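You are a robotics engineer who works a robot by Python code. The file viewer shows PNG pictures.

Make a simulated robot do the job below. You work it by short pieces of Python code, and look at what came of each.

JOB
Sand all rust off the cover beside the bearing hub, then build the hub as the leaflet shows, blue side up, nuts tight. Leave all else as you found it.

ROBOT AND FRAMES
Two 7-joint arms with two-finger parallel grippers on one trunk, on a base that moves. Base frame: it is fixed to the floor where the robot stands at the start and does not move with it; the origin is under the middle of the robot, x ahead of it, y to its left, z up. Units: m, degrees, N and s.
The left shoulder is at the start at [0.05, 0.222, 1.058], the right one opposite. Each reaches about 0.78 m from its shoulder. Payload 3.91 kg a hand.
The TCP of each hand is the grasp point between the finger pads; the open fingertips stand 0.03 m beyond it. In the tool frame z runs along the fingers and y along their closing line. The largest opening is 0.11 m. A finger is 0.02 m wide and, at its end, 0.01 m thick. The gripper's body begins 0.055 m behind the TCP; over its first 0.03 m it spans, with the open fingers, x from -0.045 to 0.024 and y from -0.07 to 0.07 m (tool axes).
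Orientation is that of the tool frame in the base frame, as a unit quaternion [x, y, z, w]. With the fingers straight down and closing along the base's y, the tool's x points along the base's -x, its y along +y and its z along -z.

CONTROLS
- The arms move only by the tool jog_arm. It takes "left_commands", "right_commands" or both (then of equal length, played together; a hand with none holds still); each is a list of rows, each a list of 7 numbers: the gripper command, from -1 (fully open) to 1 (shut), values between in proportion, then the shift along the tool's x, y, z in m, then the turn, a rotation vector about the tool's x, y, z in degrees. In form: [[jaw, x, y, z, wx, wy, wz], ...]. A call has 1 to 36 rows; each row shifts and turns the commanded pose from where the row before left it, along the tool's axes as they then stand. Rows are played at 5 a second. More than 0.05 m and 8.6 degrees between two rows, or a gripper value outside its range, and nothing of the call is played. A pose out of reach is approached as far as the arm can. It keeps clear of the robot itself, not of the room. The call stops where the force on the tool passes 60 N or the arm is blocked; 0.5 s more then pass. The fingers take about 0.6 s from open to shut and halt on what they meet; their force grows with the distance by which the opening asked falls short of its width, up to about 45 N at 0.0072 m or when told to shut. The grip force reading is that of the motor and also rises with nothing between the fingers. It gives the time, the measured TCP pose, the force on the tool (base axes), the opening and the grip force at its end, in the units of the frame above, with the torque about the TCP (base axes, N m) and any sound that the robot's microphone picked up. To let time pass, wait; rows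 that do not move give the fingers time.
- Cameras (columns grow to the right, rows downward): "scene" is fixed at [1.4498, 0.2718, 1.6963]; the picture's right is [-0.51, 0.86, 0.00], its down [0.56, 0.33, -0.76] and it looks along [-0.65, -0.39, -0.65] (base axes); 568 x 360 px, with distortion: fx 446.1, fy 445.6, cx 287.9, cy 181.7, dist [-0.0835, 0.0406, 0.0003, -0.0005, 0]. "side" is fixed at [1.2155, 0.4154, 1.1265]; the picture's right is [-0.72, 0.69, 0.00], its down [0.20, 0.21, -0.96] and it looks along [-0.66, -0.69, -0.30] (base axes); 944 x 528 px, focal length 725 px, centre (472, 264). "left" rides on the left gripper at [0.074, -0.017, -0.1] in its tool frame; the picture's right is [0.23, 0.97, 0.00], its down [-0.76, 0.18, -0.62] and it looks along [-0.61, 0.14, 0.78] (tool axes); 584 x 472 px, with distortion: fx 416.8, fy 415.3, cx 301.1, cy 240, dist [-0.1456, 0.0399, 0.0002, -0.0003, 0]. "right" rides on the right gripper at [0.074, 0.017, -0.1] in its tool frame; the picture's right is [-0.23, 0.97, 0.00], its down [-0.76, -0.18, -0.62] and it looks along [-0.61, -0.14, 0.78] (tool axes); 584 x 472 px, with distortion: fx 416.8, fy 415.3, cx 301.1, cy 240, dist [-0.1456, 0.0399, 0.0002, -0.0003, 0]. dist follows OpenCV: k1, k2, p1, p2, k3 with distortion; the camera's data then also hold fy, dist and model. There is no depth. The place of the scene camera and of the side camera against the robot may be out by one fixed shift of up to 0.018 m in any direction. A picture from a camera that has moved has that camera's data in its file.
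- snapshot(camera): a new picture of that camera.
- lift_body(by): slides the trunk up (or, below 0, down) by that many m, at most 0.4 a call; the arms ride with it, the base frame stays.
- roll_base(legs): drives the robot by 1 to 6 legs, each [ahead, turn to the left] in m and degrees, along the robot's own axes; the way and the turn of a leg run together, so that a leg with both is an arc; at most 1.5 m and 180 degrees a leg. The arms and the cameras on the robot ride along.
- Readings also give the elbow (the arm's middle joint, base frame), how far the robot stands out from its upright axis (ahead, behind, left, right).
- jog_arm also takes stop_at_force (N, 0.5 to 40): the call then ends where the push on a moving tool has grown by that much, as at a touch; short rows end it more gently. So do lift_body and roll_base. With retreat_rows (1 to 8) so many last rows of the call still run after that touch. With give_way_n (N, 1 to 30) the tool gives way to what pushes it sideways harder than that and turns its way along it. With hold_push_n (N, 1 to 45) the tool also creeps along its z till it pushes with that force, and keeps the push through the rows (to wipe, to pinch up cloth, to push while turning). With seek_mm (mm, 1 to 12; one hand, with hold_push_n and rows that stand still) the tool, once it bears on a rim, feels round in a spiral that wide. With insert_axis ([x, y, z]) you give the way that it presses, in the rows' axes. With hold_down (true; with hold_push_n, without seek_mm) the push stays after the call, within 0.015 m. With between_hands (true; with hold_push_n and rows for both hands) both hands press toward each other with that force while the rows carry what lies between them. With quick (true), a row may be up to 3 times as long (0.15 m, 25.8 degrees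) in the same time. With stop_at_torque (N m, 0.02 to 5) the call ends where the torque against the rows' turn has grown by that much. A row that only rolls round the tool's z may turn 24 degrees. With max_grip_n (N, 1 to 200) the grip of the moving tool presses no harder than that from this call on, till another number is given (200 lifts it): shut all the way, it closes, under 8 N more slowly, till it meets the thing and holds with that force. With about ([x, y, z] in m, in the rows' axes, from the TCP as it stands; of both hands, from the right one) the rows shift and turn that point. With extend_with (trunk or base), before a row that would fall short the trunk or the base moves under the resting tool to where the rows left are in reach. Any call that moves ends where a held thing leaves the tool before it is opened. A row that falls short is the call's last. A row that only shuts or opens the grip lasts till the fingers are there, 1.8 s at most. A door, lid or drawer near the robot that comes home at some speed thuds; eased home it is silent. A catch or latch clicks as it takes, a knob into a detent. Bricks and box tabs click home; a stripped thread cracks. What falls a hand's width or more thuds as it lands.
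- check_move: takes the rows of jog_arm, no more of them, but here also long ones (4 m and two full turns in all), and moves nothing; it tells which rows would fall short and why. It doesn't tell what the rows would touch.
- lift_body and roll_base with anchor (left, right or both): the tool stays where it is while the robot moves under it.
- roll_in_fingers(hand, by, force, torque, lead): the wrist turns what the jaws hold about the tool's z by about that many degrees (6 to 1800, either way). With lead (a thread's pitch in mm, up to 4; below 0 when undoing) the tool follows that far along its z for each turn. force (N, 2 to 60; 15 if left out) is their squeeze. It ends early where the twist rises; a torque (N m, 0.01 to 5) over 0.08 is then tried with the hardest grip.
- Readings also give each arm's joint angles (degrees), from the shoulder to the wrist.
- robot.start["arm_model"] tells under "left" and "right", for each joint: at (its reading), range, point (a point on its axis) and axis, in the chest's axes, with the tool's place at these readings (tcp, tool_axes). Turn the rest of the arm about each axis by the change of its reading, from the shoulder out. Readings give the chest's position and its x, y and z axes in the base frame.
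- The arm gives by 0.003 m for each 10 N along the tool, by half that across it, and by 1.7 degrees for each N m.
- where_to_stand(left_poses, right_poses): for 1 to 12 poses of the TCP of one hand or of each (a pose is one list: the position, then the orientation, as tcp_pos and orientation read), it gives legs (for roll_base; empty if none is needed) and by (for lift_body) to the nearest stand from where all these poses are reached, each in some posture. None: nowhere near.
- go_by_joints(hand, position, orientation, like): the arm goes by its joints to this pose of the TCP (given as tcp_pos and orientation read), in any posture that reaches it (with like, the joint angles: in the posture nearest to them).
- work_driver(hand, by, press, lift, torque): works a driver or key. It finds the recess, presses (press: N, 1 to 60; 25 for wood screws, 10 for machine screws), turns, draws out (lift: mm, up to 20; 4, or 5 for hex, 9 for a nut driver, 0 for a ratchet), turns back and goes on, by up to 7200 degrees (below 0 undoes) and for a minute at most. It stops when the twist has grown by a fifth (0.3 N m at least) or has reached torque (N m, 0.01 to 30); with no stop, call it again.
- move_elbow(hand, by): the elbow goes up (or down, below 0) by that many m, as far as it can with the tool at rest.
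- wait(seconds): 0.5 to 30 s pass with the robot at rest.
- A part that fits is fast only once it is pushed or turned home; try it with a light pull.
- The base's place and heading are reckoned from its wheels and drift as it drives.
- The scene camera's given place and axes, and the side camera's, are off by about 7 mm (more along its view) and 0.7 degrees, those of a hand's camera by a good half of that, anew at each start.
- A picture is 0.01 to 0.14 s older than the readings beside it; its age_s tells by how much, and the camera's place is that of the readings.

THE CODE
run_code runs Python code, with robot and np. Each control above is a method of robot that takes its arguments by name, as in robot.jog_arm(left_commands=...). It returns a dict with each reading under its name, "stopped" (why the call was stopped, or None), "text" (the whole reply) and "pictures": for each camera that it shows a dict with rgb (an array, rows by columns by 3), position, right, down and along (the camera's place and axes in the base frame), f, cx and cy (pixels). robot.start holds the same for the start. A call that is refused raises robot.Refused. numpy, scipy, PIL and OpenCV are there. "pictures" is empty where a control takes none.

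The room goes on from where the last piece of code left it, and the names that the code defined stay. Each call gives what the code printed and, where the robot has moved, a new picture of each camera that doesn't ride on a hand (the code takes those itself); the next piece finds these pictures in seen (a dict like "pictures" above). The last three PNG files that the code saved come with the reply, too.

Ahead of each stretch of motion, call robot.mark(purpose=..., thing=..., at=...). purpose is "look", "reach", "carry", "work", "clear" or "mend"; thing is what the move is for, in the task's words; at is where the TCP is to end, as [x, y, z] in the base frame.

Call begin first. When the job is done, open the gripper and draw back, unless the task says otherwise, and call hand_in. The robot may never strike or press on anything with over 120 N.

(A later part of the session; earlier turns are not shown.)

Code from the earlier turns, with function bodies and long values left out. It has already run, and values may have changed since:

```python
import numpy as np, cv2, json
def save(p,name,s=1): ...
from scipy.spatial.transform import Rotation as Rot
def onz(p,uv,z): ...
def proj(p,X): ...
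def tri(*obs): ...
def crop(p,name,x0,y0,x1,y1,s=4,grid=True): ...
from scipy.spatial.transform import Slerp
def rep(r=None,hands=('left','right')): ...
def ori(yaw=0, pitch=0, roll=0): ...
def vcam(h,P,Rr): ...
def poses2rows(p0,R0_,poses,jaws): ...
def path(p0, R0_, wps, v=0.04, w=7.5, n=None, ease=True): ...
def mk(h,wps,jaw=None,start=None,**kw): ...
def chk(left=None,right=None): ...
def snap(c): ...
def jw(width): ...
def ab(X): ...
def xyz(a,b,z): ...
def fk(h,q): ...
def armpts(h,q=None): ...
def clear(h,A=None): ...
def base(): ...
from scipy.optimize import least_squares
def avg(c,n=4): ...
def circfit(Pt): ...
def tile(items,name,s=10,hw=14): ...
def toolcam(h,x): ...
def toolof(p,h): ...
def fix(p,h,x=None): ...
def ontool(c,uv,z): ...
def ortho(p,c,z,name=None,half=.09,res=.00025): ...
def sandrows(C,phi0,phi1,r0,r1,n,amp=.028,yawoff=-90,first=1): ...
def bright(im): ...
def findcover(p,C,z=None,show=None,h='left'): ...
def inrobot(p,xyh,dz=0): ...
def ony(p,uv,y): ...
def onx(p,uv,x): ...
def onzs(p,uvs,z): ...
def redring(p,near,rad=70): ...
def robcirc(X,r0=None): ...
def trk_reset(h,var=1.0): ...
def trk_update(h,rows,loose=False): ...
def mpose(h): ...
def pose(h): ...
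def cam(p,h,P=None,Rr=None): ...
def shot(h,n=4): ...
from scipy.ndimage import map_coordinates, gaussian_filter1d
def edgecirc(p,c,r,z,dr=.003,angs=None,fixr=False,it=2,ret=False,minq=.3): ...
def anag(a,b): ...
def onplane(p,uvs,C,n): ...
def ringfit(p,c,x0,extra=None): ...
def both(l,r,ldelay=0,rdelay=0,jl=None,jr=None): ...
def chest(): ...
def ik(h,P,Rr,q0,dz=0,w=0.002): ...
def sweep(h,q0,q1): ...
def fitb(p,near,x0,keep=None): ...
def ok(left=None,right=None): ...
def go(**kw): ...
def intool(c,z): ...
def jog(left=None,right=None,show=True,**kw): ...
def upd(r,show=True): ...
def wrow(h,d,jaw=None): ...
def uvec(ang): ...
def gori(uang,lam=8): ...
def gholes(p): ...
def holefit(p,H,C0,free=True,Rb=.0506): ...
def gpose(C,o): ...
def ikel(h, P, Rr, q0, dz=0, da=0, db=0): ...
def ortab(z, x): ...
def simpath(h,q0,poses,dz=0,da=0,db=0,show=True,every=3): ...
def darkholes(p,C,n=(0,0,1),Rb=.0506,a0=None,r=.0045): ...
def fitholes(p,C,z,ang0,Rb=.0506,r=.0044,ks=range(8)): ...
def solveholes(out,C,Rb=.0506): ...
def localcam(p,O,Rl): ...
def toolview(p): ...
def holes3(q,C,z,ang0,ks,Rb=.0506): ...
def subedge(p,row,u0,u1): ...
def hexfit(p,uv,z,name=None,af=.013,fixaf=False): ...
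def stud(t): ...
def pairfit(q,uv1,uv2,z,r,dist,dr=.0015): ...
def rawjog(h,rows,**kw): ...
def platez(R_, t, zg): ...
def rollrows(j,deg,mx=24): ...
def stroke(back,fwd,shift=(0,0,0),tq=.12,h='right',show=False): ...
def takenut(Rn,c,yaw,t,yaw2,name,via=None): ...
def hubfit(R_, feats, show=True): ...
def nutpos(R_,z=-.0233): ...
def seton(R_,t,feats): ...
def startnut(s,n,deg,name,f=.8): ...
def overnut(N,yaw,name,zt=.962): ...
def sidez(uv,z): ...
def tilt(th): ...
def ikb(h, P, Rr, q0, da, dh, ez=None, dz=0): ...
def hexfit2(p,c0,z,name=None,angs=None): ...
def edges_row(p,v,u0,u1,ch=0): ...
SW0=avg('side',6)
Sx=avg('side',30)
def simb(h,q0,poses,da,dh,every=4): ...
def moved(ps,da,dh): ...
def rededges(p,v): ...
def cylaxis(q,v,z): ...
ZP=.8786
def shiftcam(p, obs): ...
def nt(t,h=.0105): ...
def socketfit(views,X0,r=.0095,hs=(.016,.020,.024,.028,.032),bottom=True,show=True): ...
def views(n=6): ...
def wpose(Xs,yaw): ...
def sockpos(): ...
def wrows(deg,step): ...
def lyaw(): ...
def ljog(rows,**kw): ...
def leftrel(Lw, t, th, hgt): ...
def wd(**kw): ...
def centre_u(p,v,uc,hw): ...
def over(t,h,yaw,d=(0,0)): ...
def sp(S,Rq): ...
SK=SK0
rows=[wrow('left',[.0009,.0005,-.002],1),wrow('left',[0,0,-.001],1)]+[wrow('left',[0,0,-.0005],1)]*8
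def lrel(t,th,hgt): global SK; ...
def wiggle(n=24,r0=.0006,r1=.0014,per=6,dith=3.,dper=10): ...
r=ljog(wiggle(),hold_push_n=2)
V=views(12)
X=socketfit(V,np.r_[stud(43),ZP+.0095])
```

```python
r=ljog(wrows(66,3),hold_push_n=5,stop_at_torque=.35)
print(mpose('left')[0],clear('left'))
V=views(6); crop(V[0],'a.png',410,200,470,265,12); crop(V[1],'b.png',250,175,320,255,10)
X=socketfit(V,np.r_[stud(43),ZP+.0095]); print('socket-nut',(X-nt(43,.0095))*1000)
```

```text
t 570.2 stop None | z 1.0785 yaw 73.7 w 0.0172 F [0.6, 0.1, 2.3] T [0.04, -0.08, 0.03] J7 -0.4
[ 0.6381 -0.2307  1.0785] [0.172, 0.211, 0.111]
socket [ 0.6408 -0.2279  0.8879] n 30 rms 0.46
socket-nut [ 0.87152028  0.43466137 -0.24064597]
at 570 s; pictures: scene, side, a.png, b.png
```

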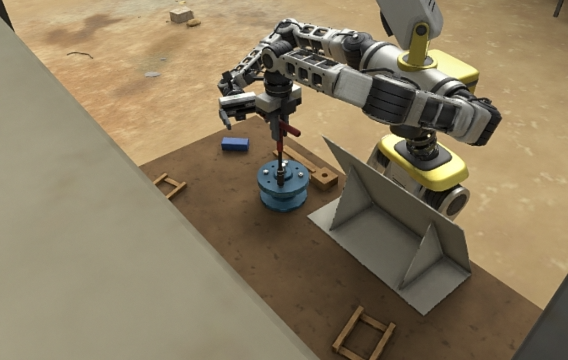

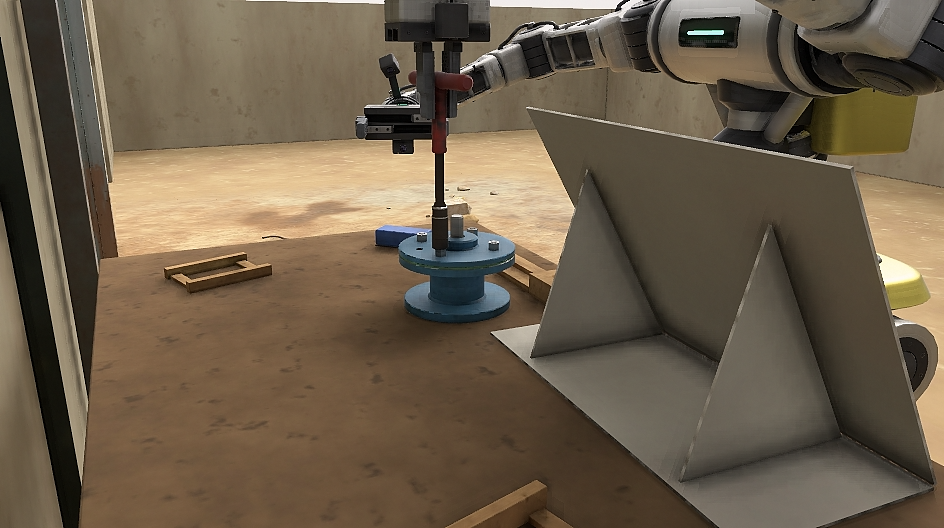

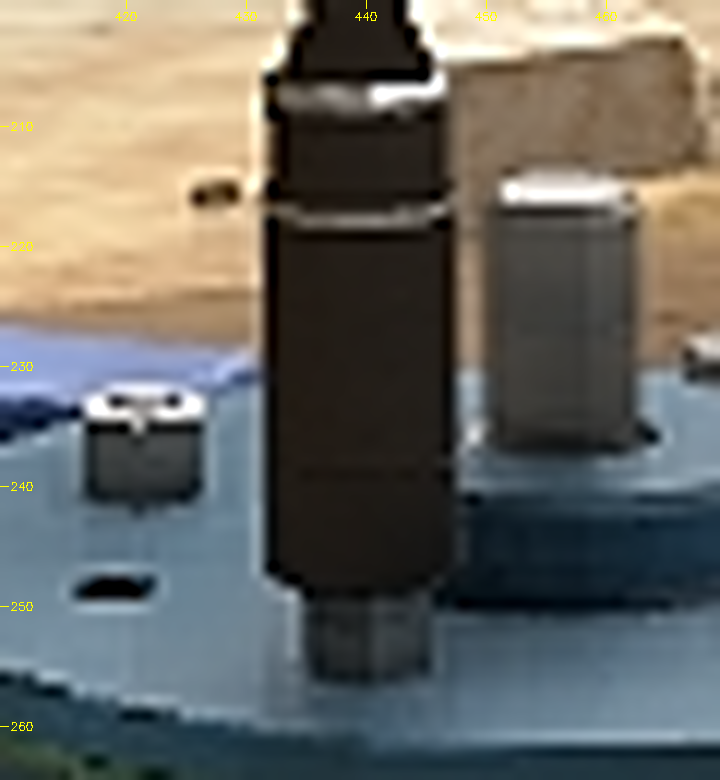

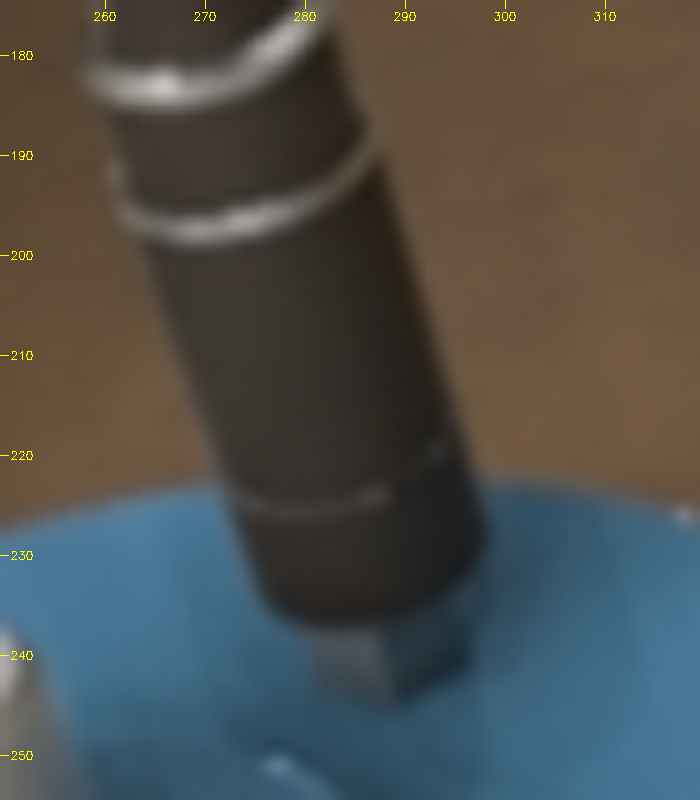

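```python
ims=[cv2.resize(np.asarray(globals()[k]['rgb']).astype(np.uint8),(584,472)) for k in ['Rq','Rr1','Rw1','Rw2','Rw3','Rw4']]
save(np.vstack([np.hstack(ims[:3]),np.hstack(ims[3:])]),'a.png')
ims=[cv2.resize(np.asarray(globals()[k]['rgb']).astype(np.uint8),(944,528)) for k in ['SW0','Sx','Sv','Lw0']]
save(np.vstack([np.hstack(ims[:2]),np.hstack(ims[2:])]),'b.png')
import os; print(sorted(os.listdir('.'))[:200])
```

```text
['.link', '.mark', '.new', '.shown', 'a.png', 'b.png', 'c.png', 'l.png', 'now.json', 'pics', 'printed.txt', 'r.png', 'sc.png']
at 570 s; pictures: a.png, b.png
```

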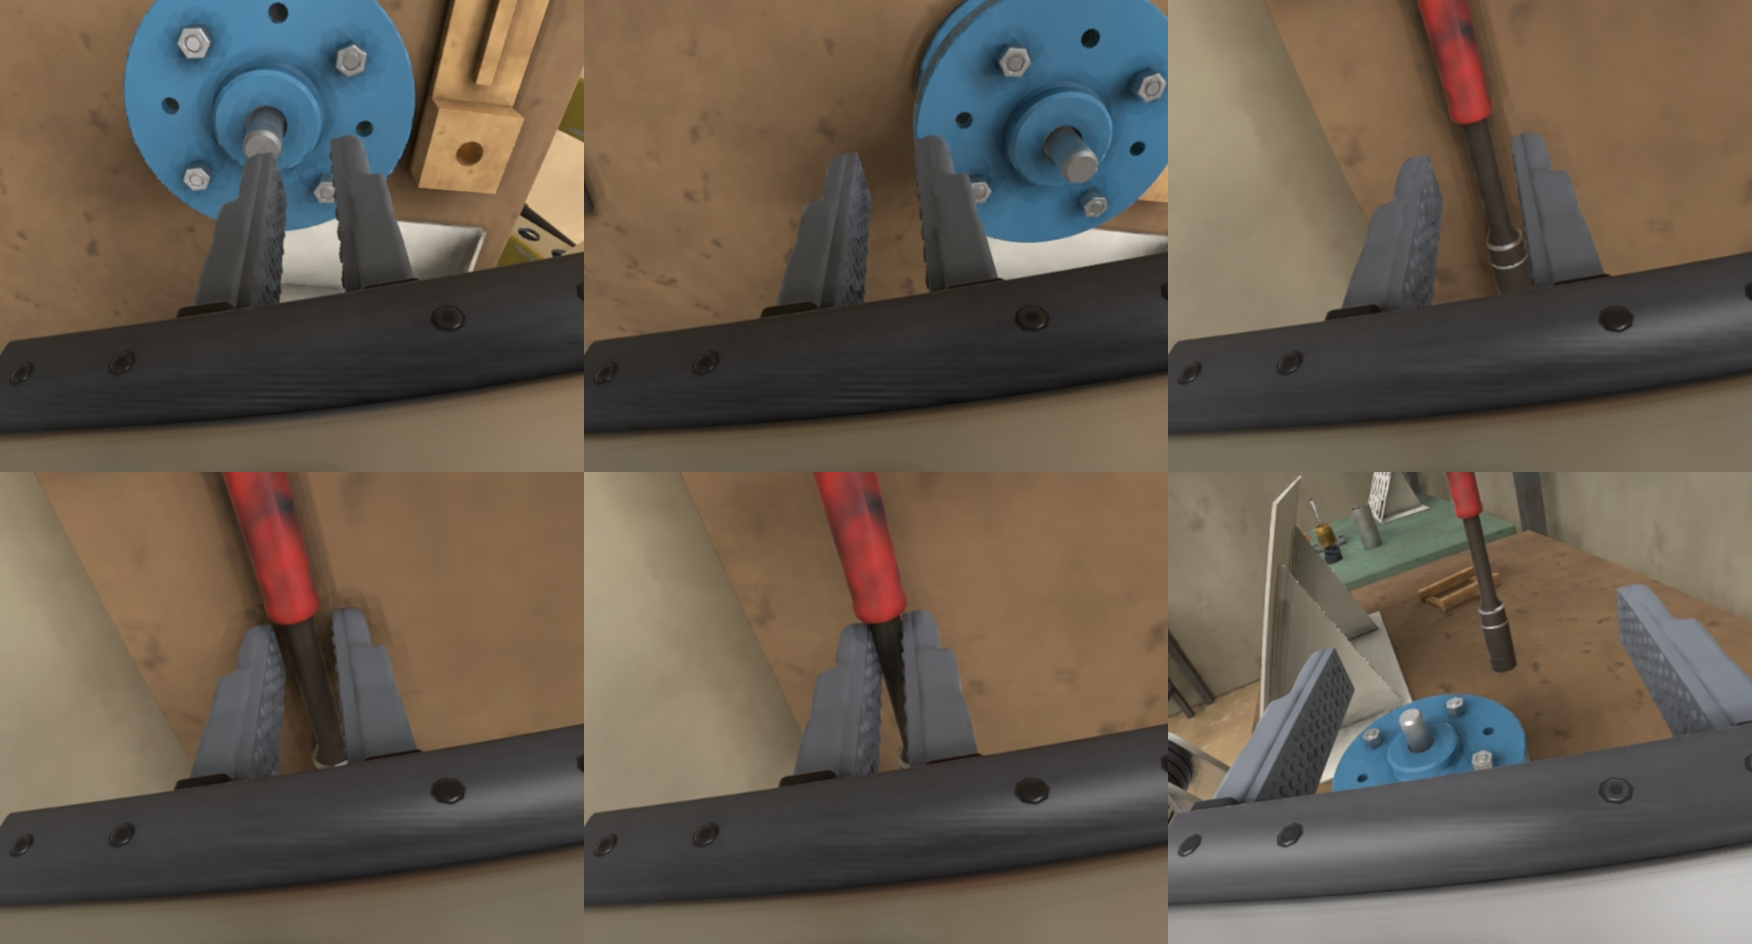

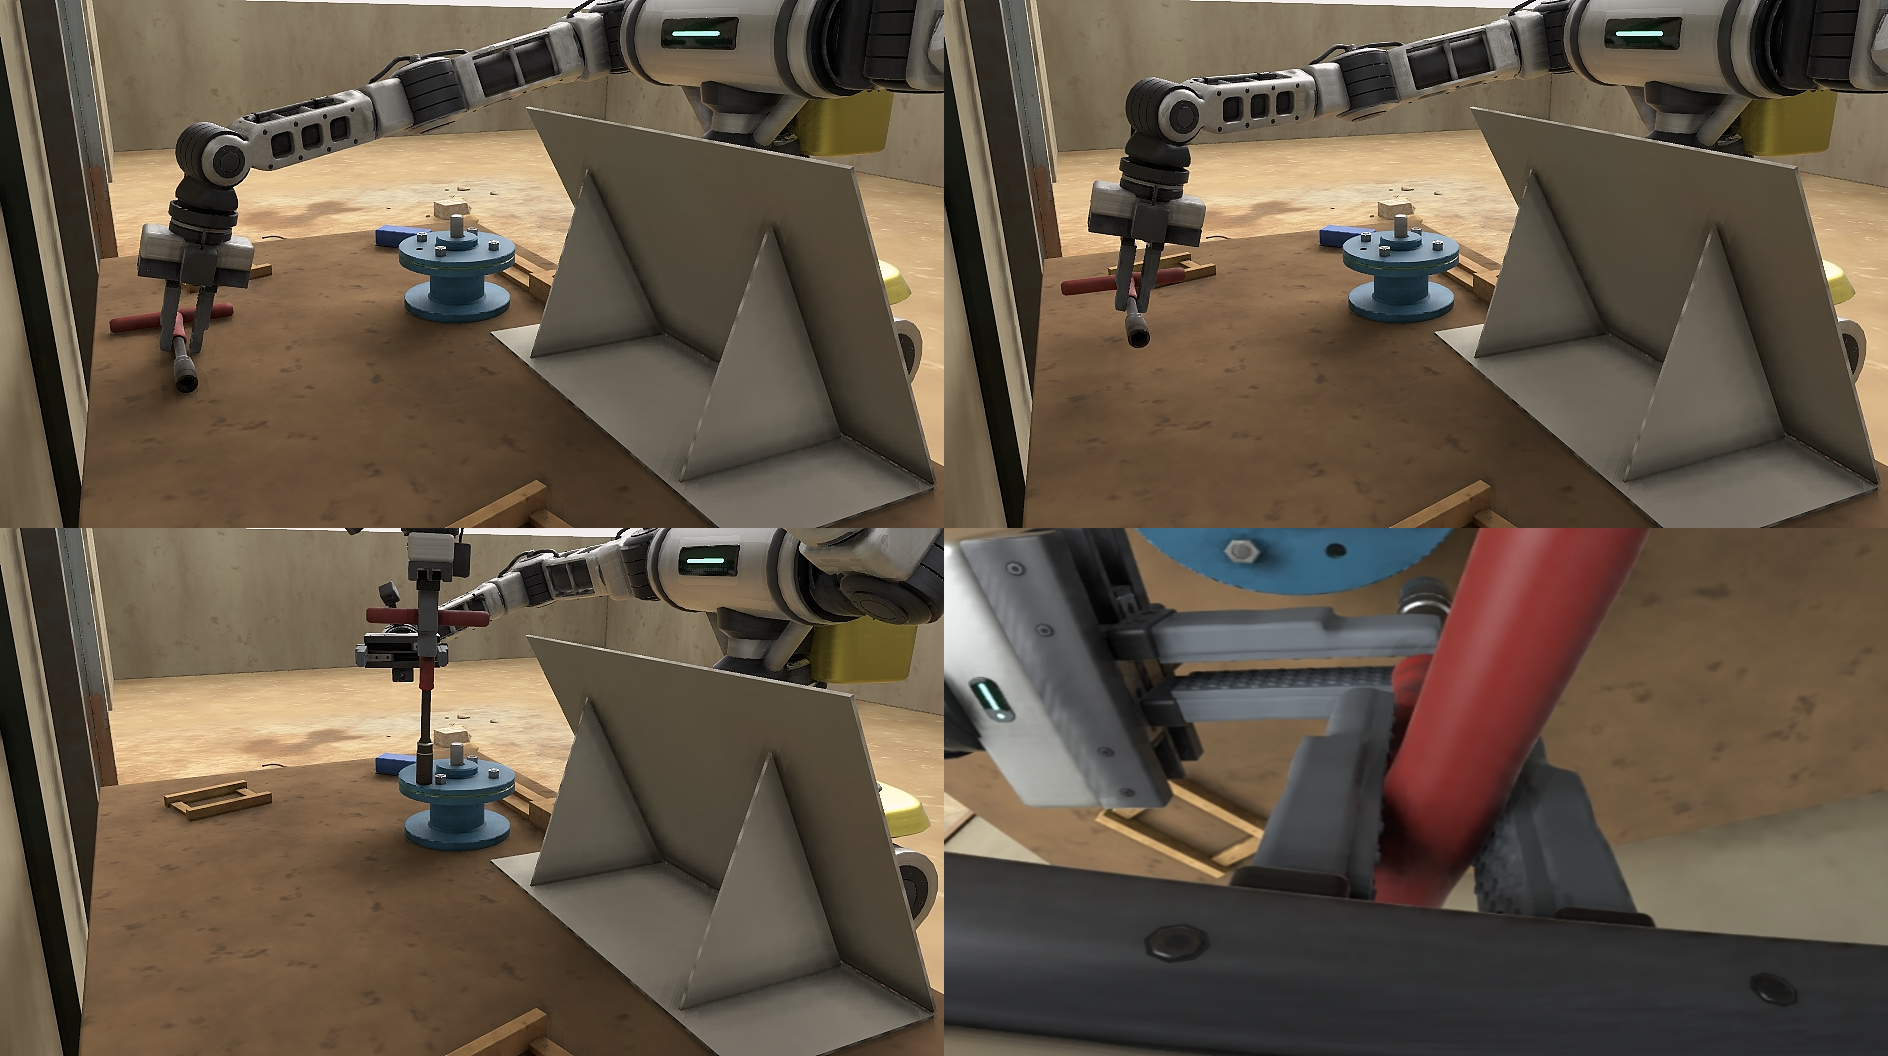

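```python
def big(p,u,v,hw,s=24,g=.5):
    im=np.asarray(p['rgb']).astype(float)[v-hw:v+hw,u-hw:u+hw]
    im=cv2.resize(im,None,fx=s,fy=s,interpolation=cv2.INTER_CUBIC); return (np.clip(im/110,0,1)**g*255).astype(np.uint8)
save(np.hstack([big(SW0,186,381,18),big(Sx,194,336,18)]),'a.png')
print(np.asarray(Sx['rgb'])[326:350,182:207].mean(2).round().astype(int))
```

```text
[[ 64  61  58  51  48  47  36  54  55  58  59  62  63  66  70  70  75  75
   61  68  95  97  90  90  90]
 [ 65  61  48  49  27  45  47  50  52  56  57  62  62  66  68  69  68  69
   71  74  64  96  94  92  90]
 [ 62  51  51  17  45  44  46  50  52  58  62  69  61  64  67  68  75  74
   69  71  74  72 100  90  91]
 [ 59  50  39  45  43  43  45  53  59  47  32  30  30  27  39  42  41  42
   77  71  73  43 102  92  91]
 [ 57  51  35  43  42  45  53  35  19  22  15  18  20  20  18  16  12  13
   89  91  69  75  81  93  89]
 [ 57  47  46  42  46  38  27  20  20  19  25   8  26   1  24  25  22  18
    6  38   0  62  76  98  91]
 [ 81  44  45  44  37   2  17  23  23  24  23   0   0   0   0  23   1  23
   23  18  16  30  39 102  86]
 [ 88  31  47  43  22  28  24  28  21   0   0   3   3   1   0   0   0   0
   22   4  17  19   0 108  84]
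 [ 91  45  49  31  27  29  20  20   0   1   2   2   2   6   1   2   1   0
    0   6  10  28   7  81  95]
 [103  47  49  27  30  13   0   0   0   1   2   2   6   3   2   1   1   1
    0   4   6  29  21  34 104]
 [ 98  54  16  22  25   0   0   1   1   1   1   4   3   1   1   1   1   1
    0   0  10  36  27   2 111]
 [ 93  83   4  26  32  14   0   1   1   1   1   2   2   5   1   1   1   1
    0   4   6  33  28   4 112]
 [ 91  92   5  26  32   0   0   1   1   1   1   2   1   1   1   1   1   0
    7   3   6  34  28   4 113]
 [ 86  99   4  26  32   4   0   0   1   1   1   1   1   1   1   0   3   5
    6   5   5  29  29   2 114]
 [ 85 108   3  23  30  11   4   6   5   0   0   1   1   0   0   6   5   8
    9   6   3  28  21  32 108]
 [ 85  99  33  18  29  20   3   6   7   5   4   4   0   4   6   7   7   9
    8   6   1  24   7 103  98]
 [ 81  90  74   8  36  18   2   6   6   8   7   6   6   6  11   9   7   7
    6   3  23  11  35 111  94]
 [ 83  84 103   1  17  30   1   4   6   7   8   8   8   8  10   8   6   4
   15  22  12   2 102  99  94]
 [ 83  84  94  77   7  20  21   7   0   3   7   6   6  13   8   4   4  21
   21  12   4  89 107  95  94]
 [ 81  83  86  98  80   3  14  27  32  28   6  12   1  10   3  17  29  22
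   10   2  89 107  95  93  93]
 [ 83  84  86  88  98  98  32   6  16  28  34  37  35   8  27  29  14   6
   67 120 103  93  92  92  92]
 [ 84  85  86  87  89  94 106 101  26   4  16  14  17  17  19   8  69  80
  107  96  95  93  93  93  91]
 [ 84  85  86  87  88  88  90  96 104 112  95  96  97  98 112 110 103 100
   93  92  93  93  93  94  94]
 [ 85  86  87  89  89  90  90  89  91  90  91  92  92  91  91  91  91  91
   91  91  92  93  93  94  94]]
at 570 s; pictures: a.png
```

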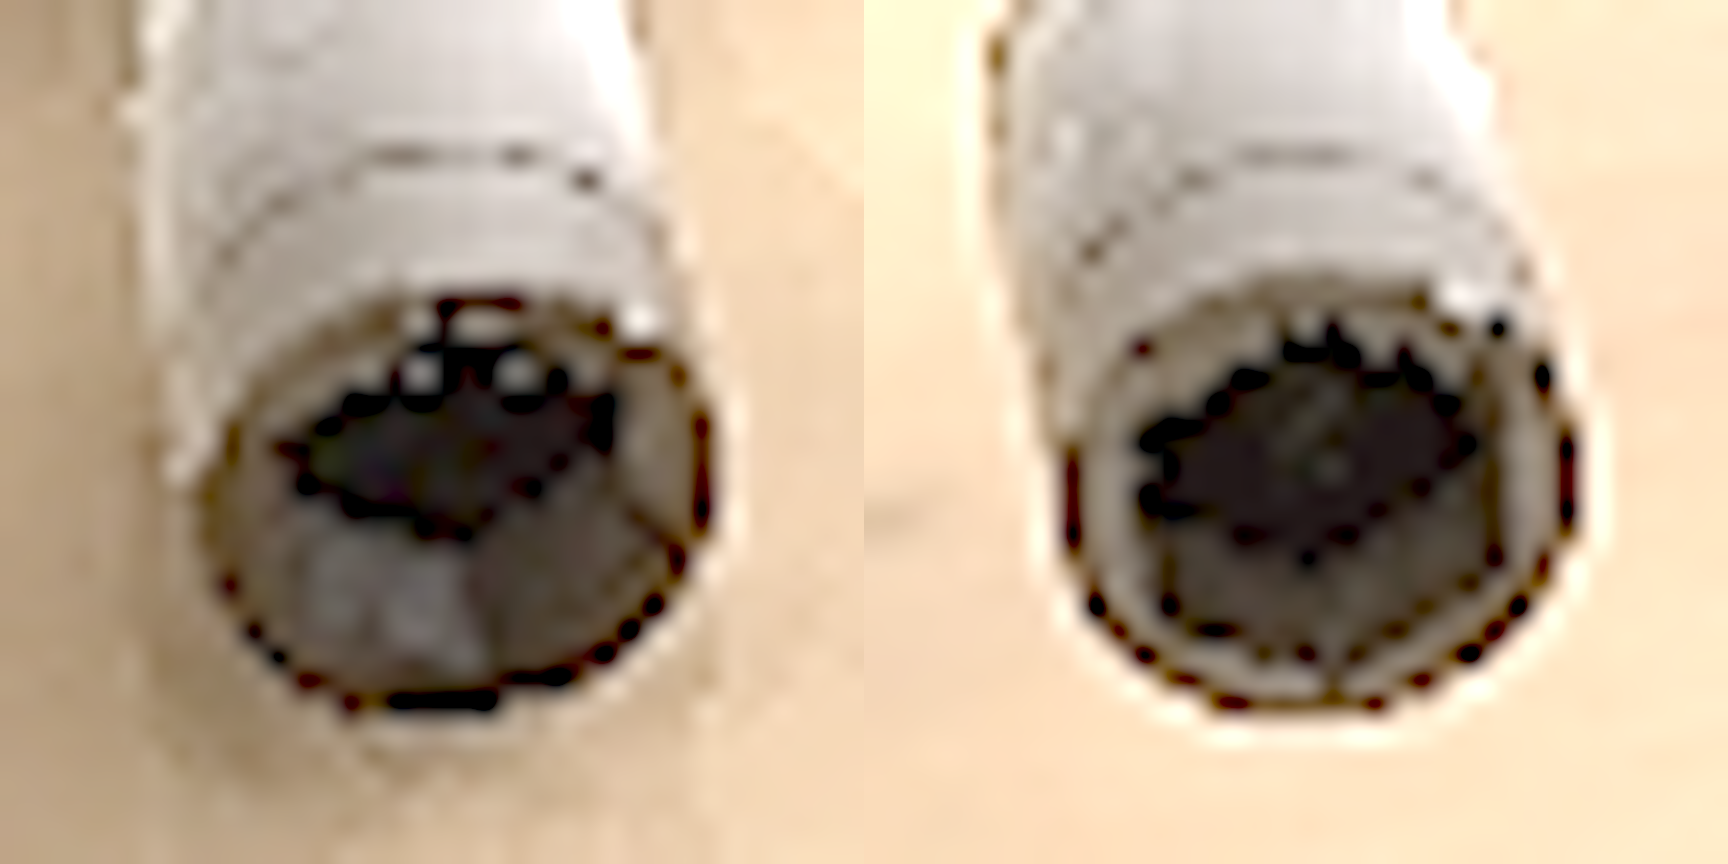

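```python
def socketfit2(views,X0,up,r=.0095,hs=(.004,.007,.016,.020,.024,.028,.032),show=True):
    X=np.array(X0,float); up=np.array(up,float)
    for it in range(4):
        data=[]
        for p in views:
            im=np.asarray(p['rgb']).astype(float); d=np.array(p['position'])-X; d-=up*(d@up); d/=np.linalg.norm(d); e=np.cross(up,d)
            L_=[(s*e,h,s*e) for s in(-1,1) for h in hs]+[(d*np.cos(x)+e*np.sin(x),.0003,-up) for x in np.radians([-25,-12,0,12,25])]
            for rad,h,nrm in L_:
                off=r*rad+h*up; uv=proj(p,X+off)[0]; n2=proj(p,X+off+nrm*.001)[0]-uv; n2/=np.linalg.norm(n2)
                w=(4 if it==0 else 2); tt=np.linspace(-w,w,41); q=uv+tt[:,None]*n2
                if q[:,1].max()>im.shape[0]-2: continue
                pr=np.stack([map_coordinates(im[...,j],[q[:,1],q[:,0]],order=3) for j in range(3)],-1); g=np.linalg.norm(np.gradient(pr,axis=0),axis=1)
                if g.max()*20/w<12: continue
                data.append((p,off,n2,q[g.argmax()]))
        s=least_squares(lambda x:np.array([(proj(p,x+off)[0]-uv)@n2 for p,off,n2,uv in data]),X,loss='soft_l1',f_scale=.4,x_scale=.001); X=s.x
    if show: print('socket',X.round(4),'n',len(data),'rms',np.sqrt((s.fun**2).mean()).round(2))
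    return X
def uvec(a): return np.array([np.cos(np.radians(a)),np.sin(np.radians(a)),0])
def leanR(yaw,ua,th): return Rot.from_rotvec(np.cross([0,0,1],uvec(ua))*np.radians(th))*ori(yaw)
def tiprows(steps,R0_=None):
    # steps: list of (world shift of tip so far, orientation); rows for about=SK
    Rp=R0_ or pose('left')[1]; dp=np.zeros(3); rows=[]
    for d,Rq in steps:
        d=np.array(d,float); rows.append([1,*map(float,Rp.inv().apply(d-dp)),*map(float,(Rp.inv()*Rq).as_rotvec(degrees=True))]); Rp=Rq; dp=d
    return rows
def sm(t,ua,h=.0095,pics=True):
    V=views(6); up=-mpose('left')[1].apply([0,0,1]); P,Rr=mpose('left'); g=P+Rr.apply(SK)+[.001,.002,.001]
    X=socketfit2(V,g,up); d=(X-nt(t,.0095))*1000; print('socket-nut mm',d.round(2),'along u %.2f across %.2f'%(d@uvec(ua),d@uvec(ua+90)),'| fit-FK',((X-P-Rr.apply(SK))*1000).round(1),'lean',np.degrees(np.arccos(up[2])).round(1))
    if pics:
        for p,nm,s in((V[0],'a.png',11),(V[1],'b.png',9)):
            u,v=proj(p,nt(t,.0095))[0].astype(int); crop(p,nm,u-30,v-45,u+30,v+20,s)
    return X,V
print(leanR(79.5,20,6).apply([0,0,1]))
X,V=sm(43,20,pics=False)
trk_reset('left'); R0_=pose('left')[1]; R1=leanR(79.7,20,6); sl=Slerp([0,1],Rot.concatenate([R0_,R1]))
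rows=tiprows([([0,0,.002],sl(.15)),([0,0,.0025]+uvec(20)*.0003,sl(.5)),([0,0,.0025]+uvec(20)*.0005,sl(.85)),([0,0,.002]+uvec(20)*.0005,R1)])
print(np.round(rows,4))
```

```text
[-0.09822463 -0.03575084 -0.9945219 ]
socket [ 0.6408 -0.2279  0.8879] n 38 rms 0.45
socket-nut mm [ 0.87  0.47 -0.22] along u 0.98 across 0.15 | fit-FK [2.4 2.6 0.9] lean 0.1
[[ 1.0000e+00 -0.0000e+00 -0.0000e+00 -2.0000e-03 -7.6380e-01  5.0730e-01
  -8.9290e-01]
 [ 1.0000e+00 -2.0000e-04 -2.0000e-04 -5.0000e-04 -1.7821e+00  1.1837e+00
  -2.0835e+00]
 [ 1.0000e+00 -1.0000e-04 -2.0000e-04 -0.0000e+00 -1.7821e+00  1.1837e+00
  -2.0835e+00]
 [ 1.0000e+00 -0.0000e+00 -0.0000e+00  5.0000e-04 -7.6380e-01  5.0730e-01
  -8.9290e-01]]
at 570 s; pictures: none, as the robot has not moved
```

```python
robot.mark(purpose='work',thing='socket wrench onto the nut',at=[0.657,-0.2237,1.078])
r=ljog(rows,about=list(map(float,SK)))
print(mpose('left')[0],(mpose('left')[1]*R1.inv()).as_rotvec(degrees=True),clear('left'))
X,V=sm(43,20)
```

```text
t 571.4 stop None | z 1.0771 yaw 79.7 w 0.0172 F [-0.1, 0.0, -0.9] T [0.03, -0.03, 0.02] J7 0.9
[ 0.6593 -0.2233  1.0771] [ 0.02890559 -0.00875706 -0.17823928] [0.164, 0.202, 0.114]
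socket [ 0.6416 -0.2279  0.8877] n 38 rms 0.46
socket-nut mm [ 1.72  0.44 -0.35] along u 1.77 across -0.17 | fit-FK [1.1 2.1 1.1] lean 6.0
at 571 s; pictures: scene, side, a.png, b.png
```

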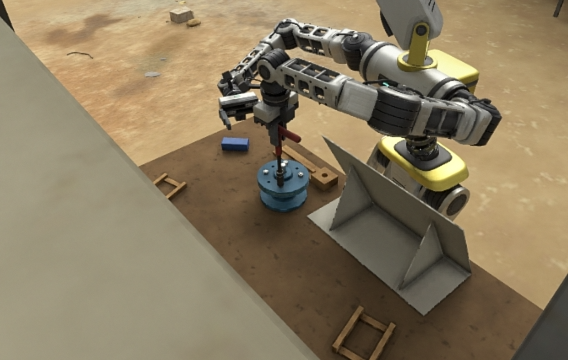

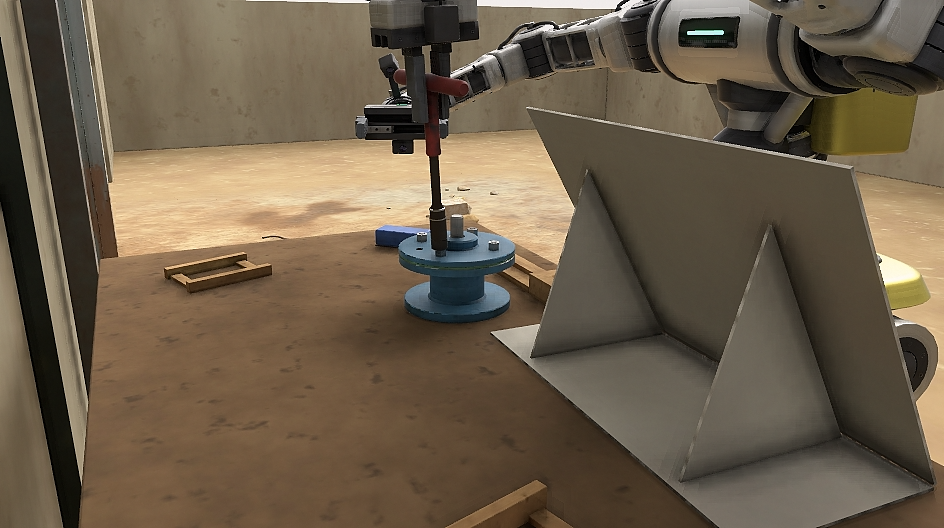

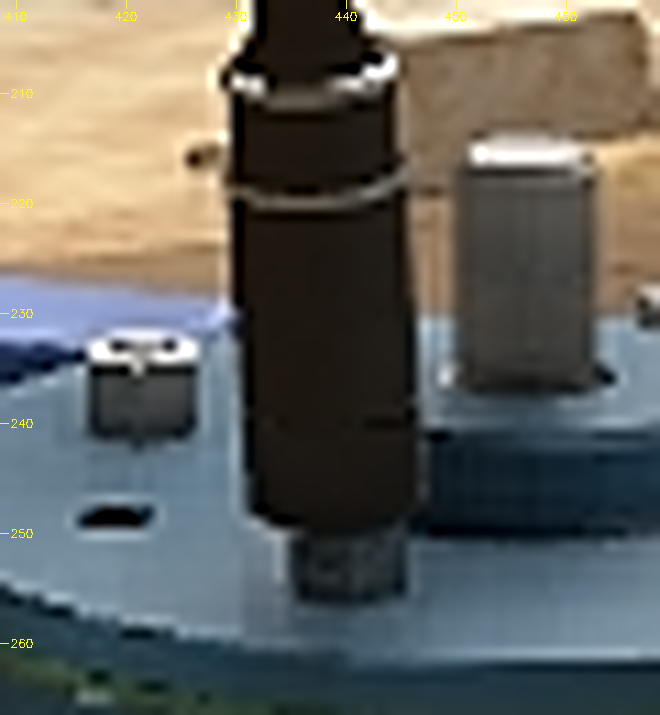

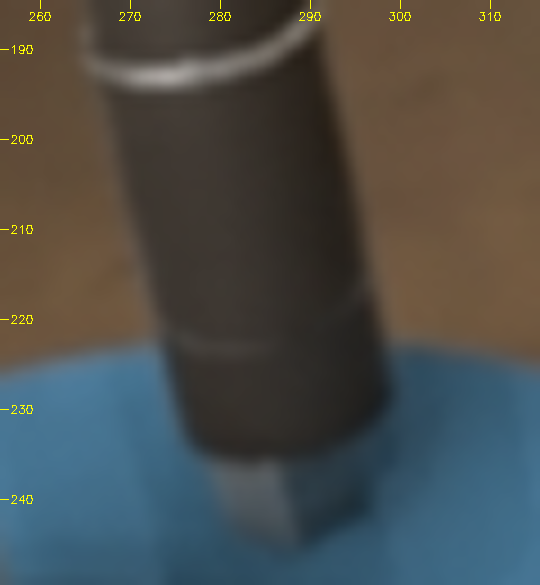

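```python
R1=pose('left')[1]
def rz(Rq,a): return Rq*Rot.from_euler('z',a,degrees=True)
st=[(-uvec(20)*s/1000,rz(R1,a)) for s,a in[(.8,0),(1.6,2),(2.4,0),(3.0,-2),(3.6,0),(3.8,3),(4,3),(4,0),(4,-3),(4,-3),(4,0),(4,0)]]
r=ljog(tiprows(st),about=list(map(float,SK)),hold_push_n=3)
X,V=sm(43,20)
```

```text
t 574.1 stop None | z 1.0698 yaw 80.1 w 0.0172 F [2.4, 2.1, -1.1] T [0.15, -0.43, 0.0] J7 2.3
socket [ 0.6399 -0.2279  0.8799] n 38 rms 0.54
socket-nut mm [-0.01  0.45 -8.18] along u 0.14 across 0.43 | fit-FK [1.6 1.3 0.8] lean 5.4
at 574 s; pictures: scene, side, a.png, b.png
```

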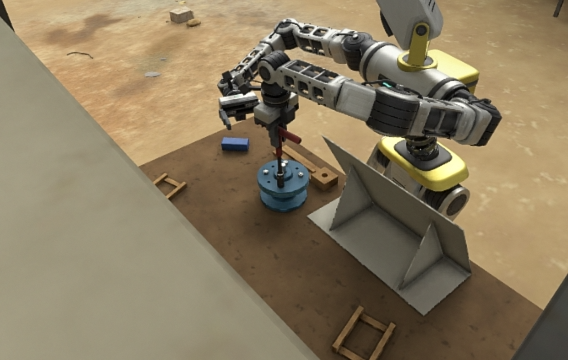

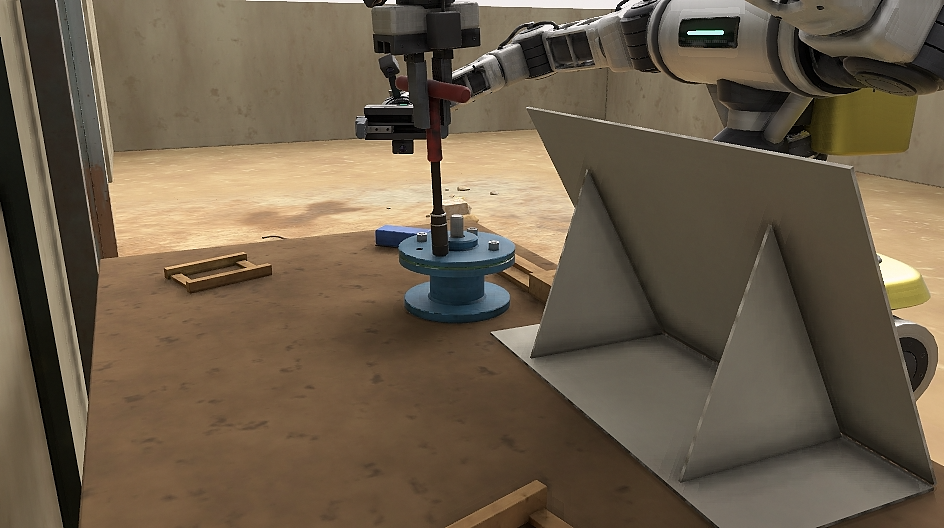

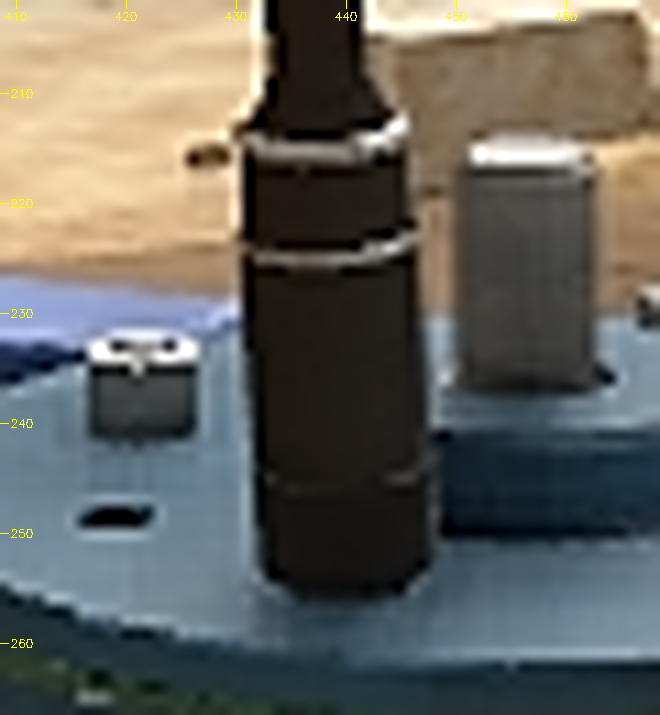

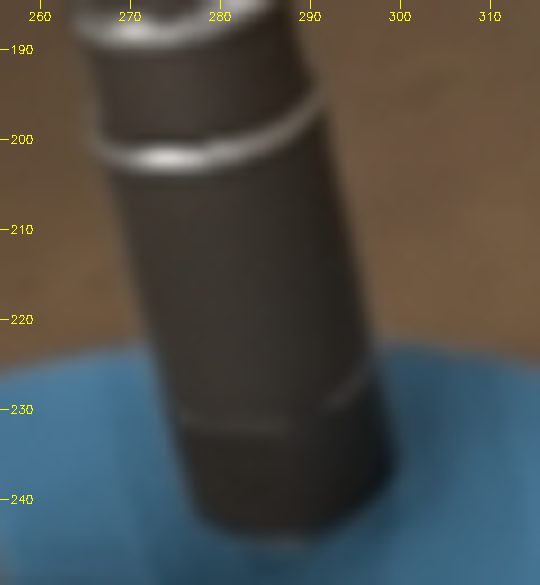

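```python
def straighten(yaw,ua,th,shift,n=4):
    Ra=leanR(yaw,ua,th); sl=Slerp([0,1],Rot.concatenate([Ra,ori(yaw)]))
    return tiprows([(uvec(ua)*shift*min(1,2*(i+1)/n),sl((i+1)/n)) for i in range(n)],Ra)
r=ljog(straighten(79.7,20,6,.003),about=list(map(float,SK)),hold_push_n=6)
print(mpose('left')[0],(mpose('left')[1]*ori(79.7).inv()).as_rotvec(degrees=True))
Vb=views(4)
robot.mark(purpose='work',thing='tighten the nut',at=[0.6383,-0.230,1.069])
r=ljog(wrows(30,2.5),hold_push_n=8,stop_at_torque=1.0)
X,V=sm(43,20,pics=False)
save(np.vstack([np.hstack([cv2.resize(np.asarray(W[0]['rgb'])[190:330,380:530],None,fx=4,fy=4,interpolation=cv2.INTER_CUBIC),cv2.resize(np.asarray(W[1]['rgb'])[180:320,150:370],None,fx=4,fy=4,interpolation=cv2.INTER_CUBIC)]) for W in(Vb,V)]),'a.png')
```

```text
t 575.4 stop None | z 1.0678 yaw 79.7 w 0.0172 F [-0.1, 0.0, 2.3] T [0.0, -0.07, 0.01] J7 6.0
[ 0.6383 -0.2297  1.0678] [-0.07340207  0.08794374 -0.00085715]
t 579.7 stop None | z 1.0678 yaw 51.3 w 0.0173 F [1.9, 1.4, 5.4] T [0.06, 0.06, 0.71] J7 -21.1
socket [ 0.64   -0.2287  0.878 ] n 38 rms 0.57
socket-nut mm [  0.05  -0.34 -10.07] along u -0.07 across -0.34 | fit-FK [2.1 1.1 1.7] lean 0.2
at 580 s; pictures: scene, side, a.png
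```

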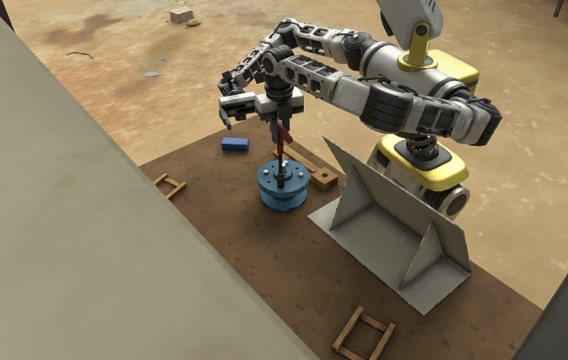

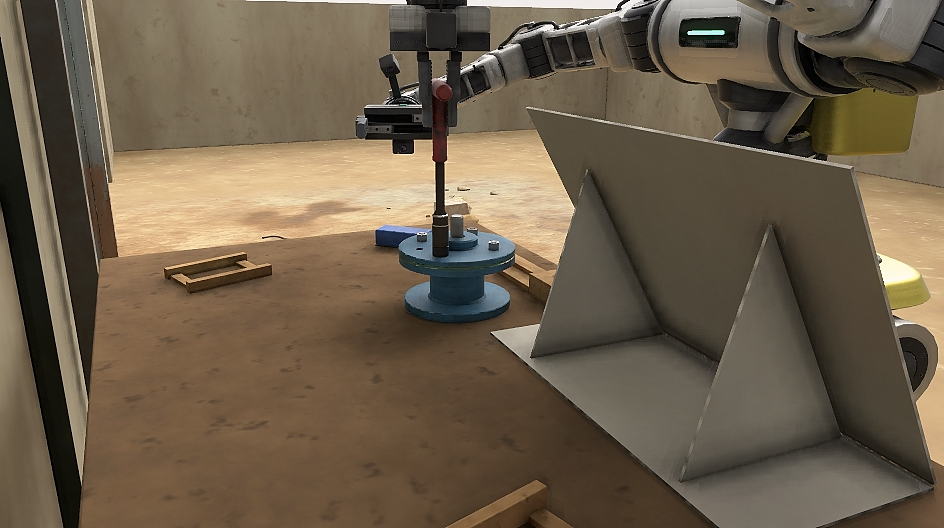

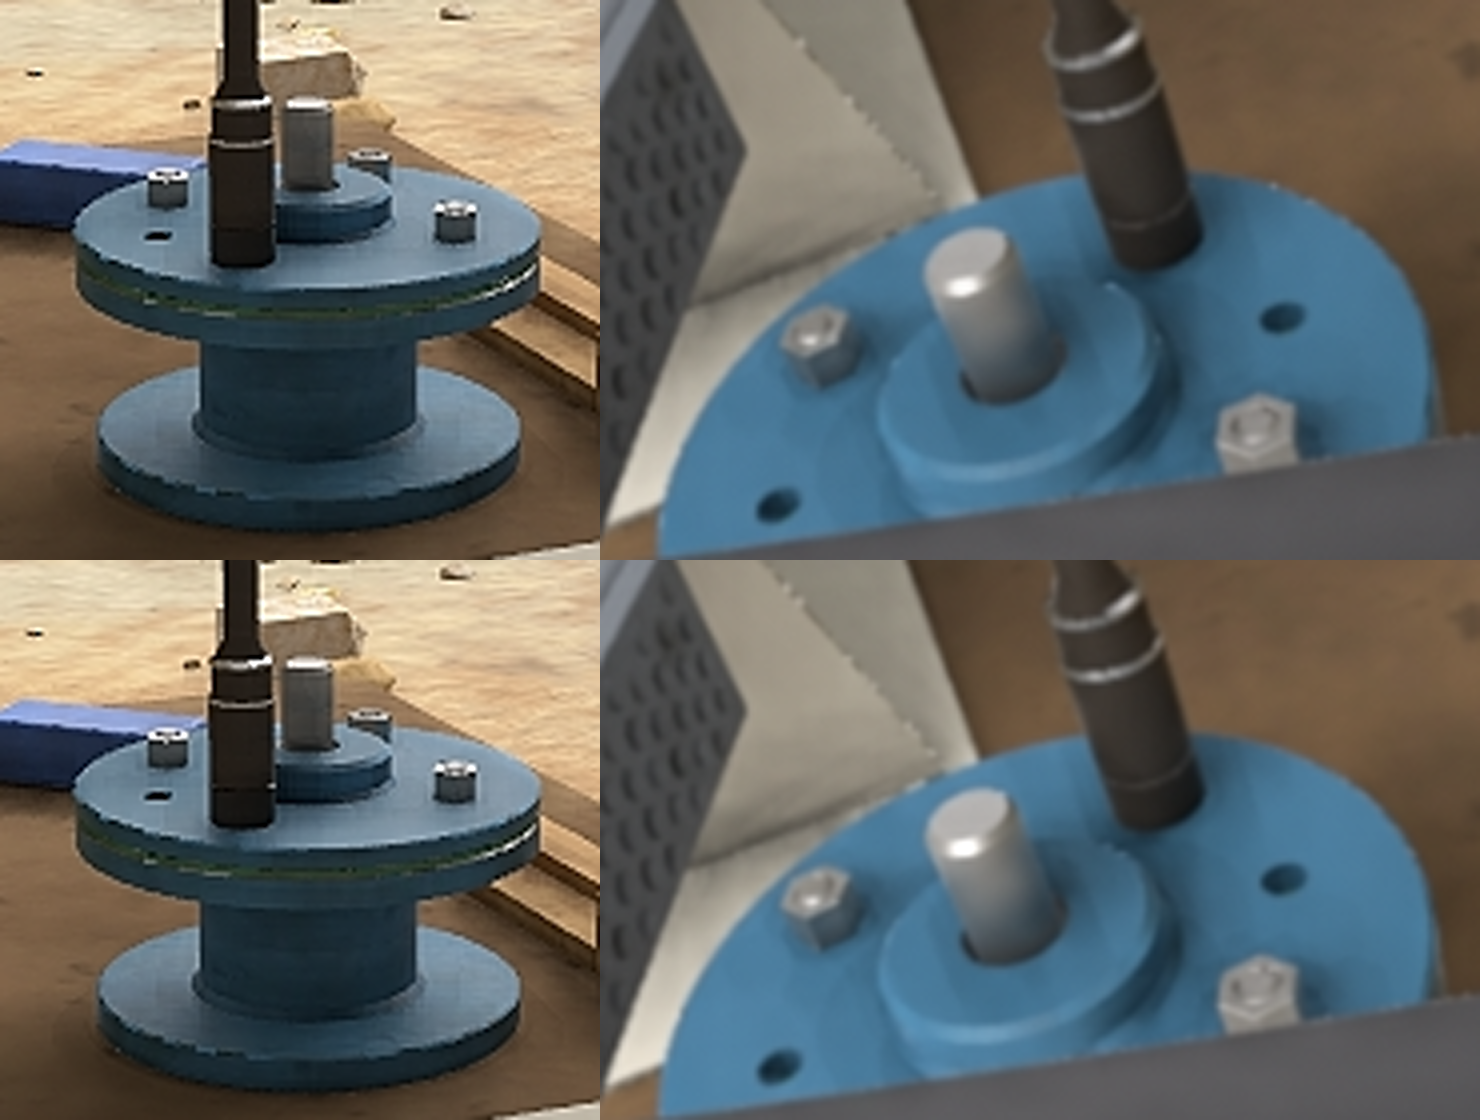

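```python
def cmp(Va,Vb,name='a.png'):
    save(np.vstack([np.hstack([cv2.resize(np.asarray(W[0]['rgb'])[190:330,380:530],None,fx=4,fy=4,interpolation=cv2.INTER_CUBIC),cv2.resize(np.asarray(W[1]['rgb'])[180:320,150:370],None,fx=4,fy=4,interpolation=cv2.INTER_CUBIC)]) for W in(Va,Vb)]),name)
r=ljog(wrows(36,3),hold_push_n=8,stop_at_torque=.9)
V=views(4); cmp(Vb,V); Lw=shot('left'); save(Lw,'b.png',1.5); print(clear('left'))
```

```text
t 583.6 stop None | z 1.0678 yaw 16.7 w 0.0196 F [-0.3, -0.4, 3.4] T [0.02, -0.03, 1.25] J7 -55.0
[0.153, 0.185, 0.109]
at 584 s; pictures: scene, side, a.png, b.png
```

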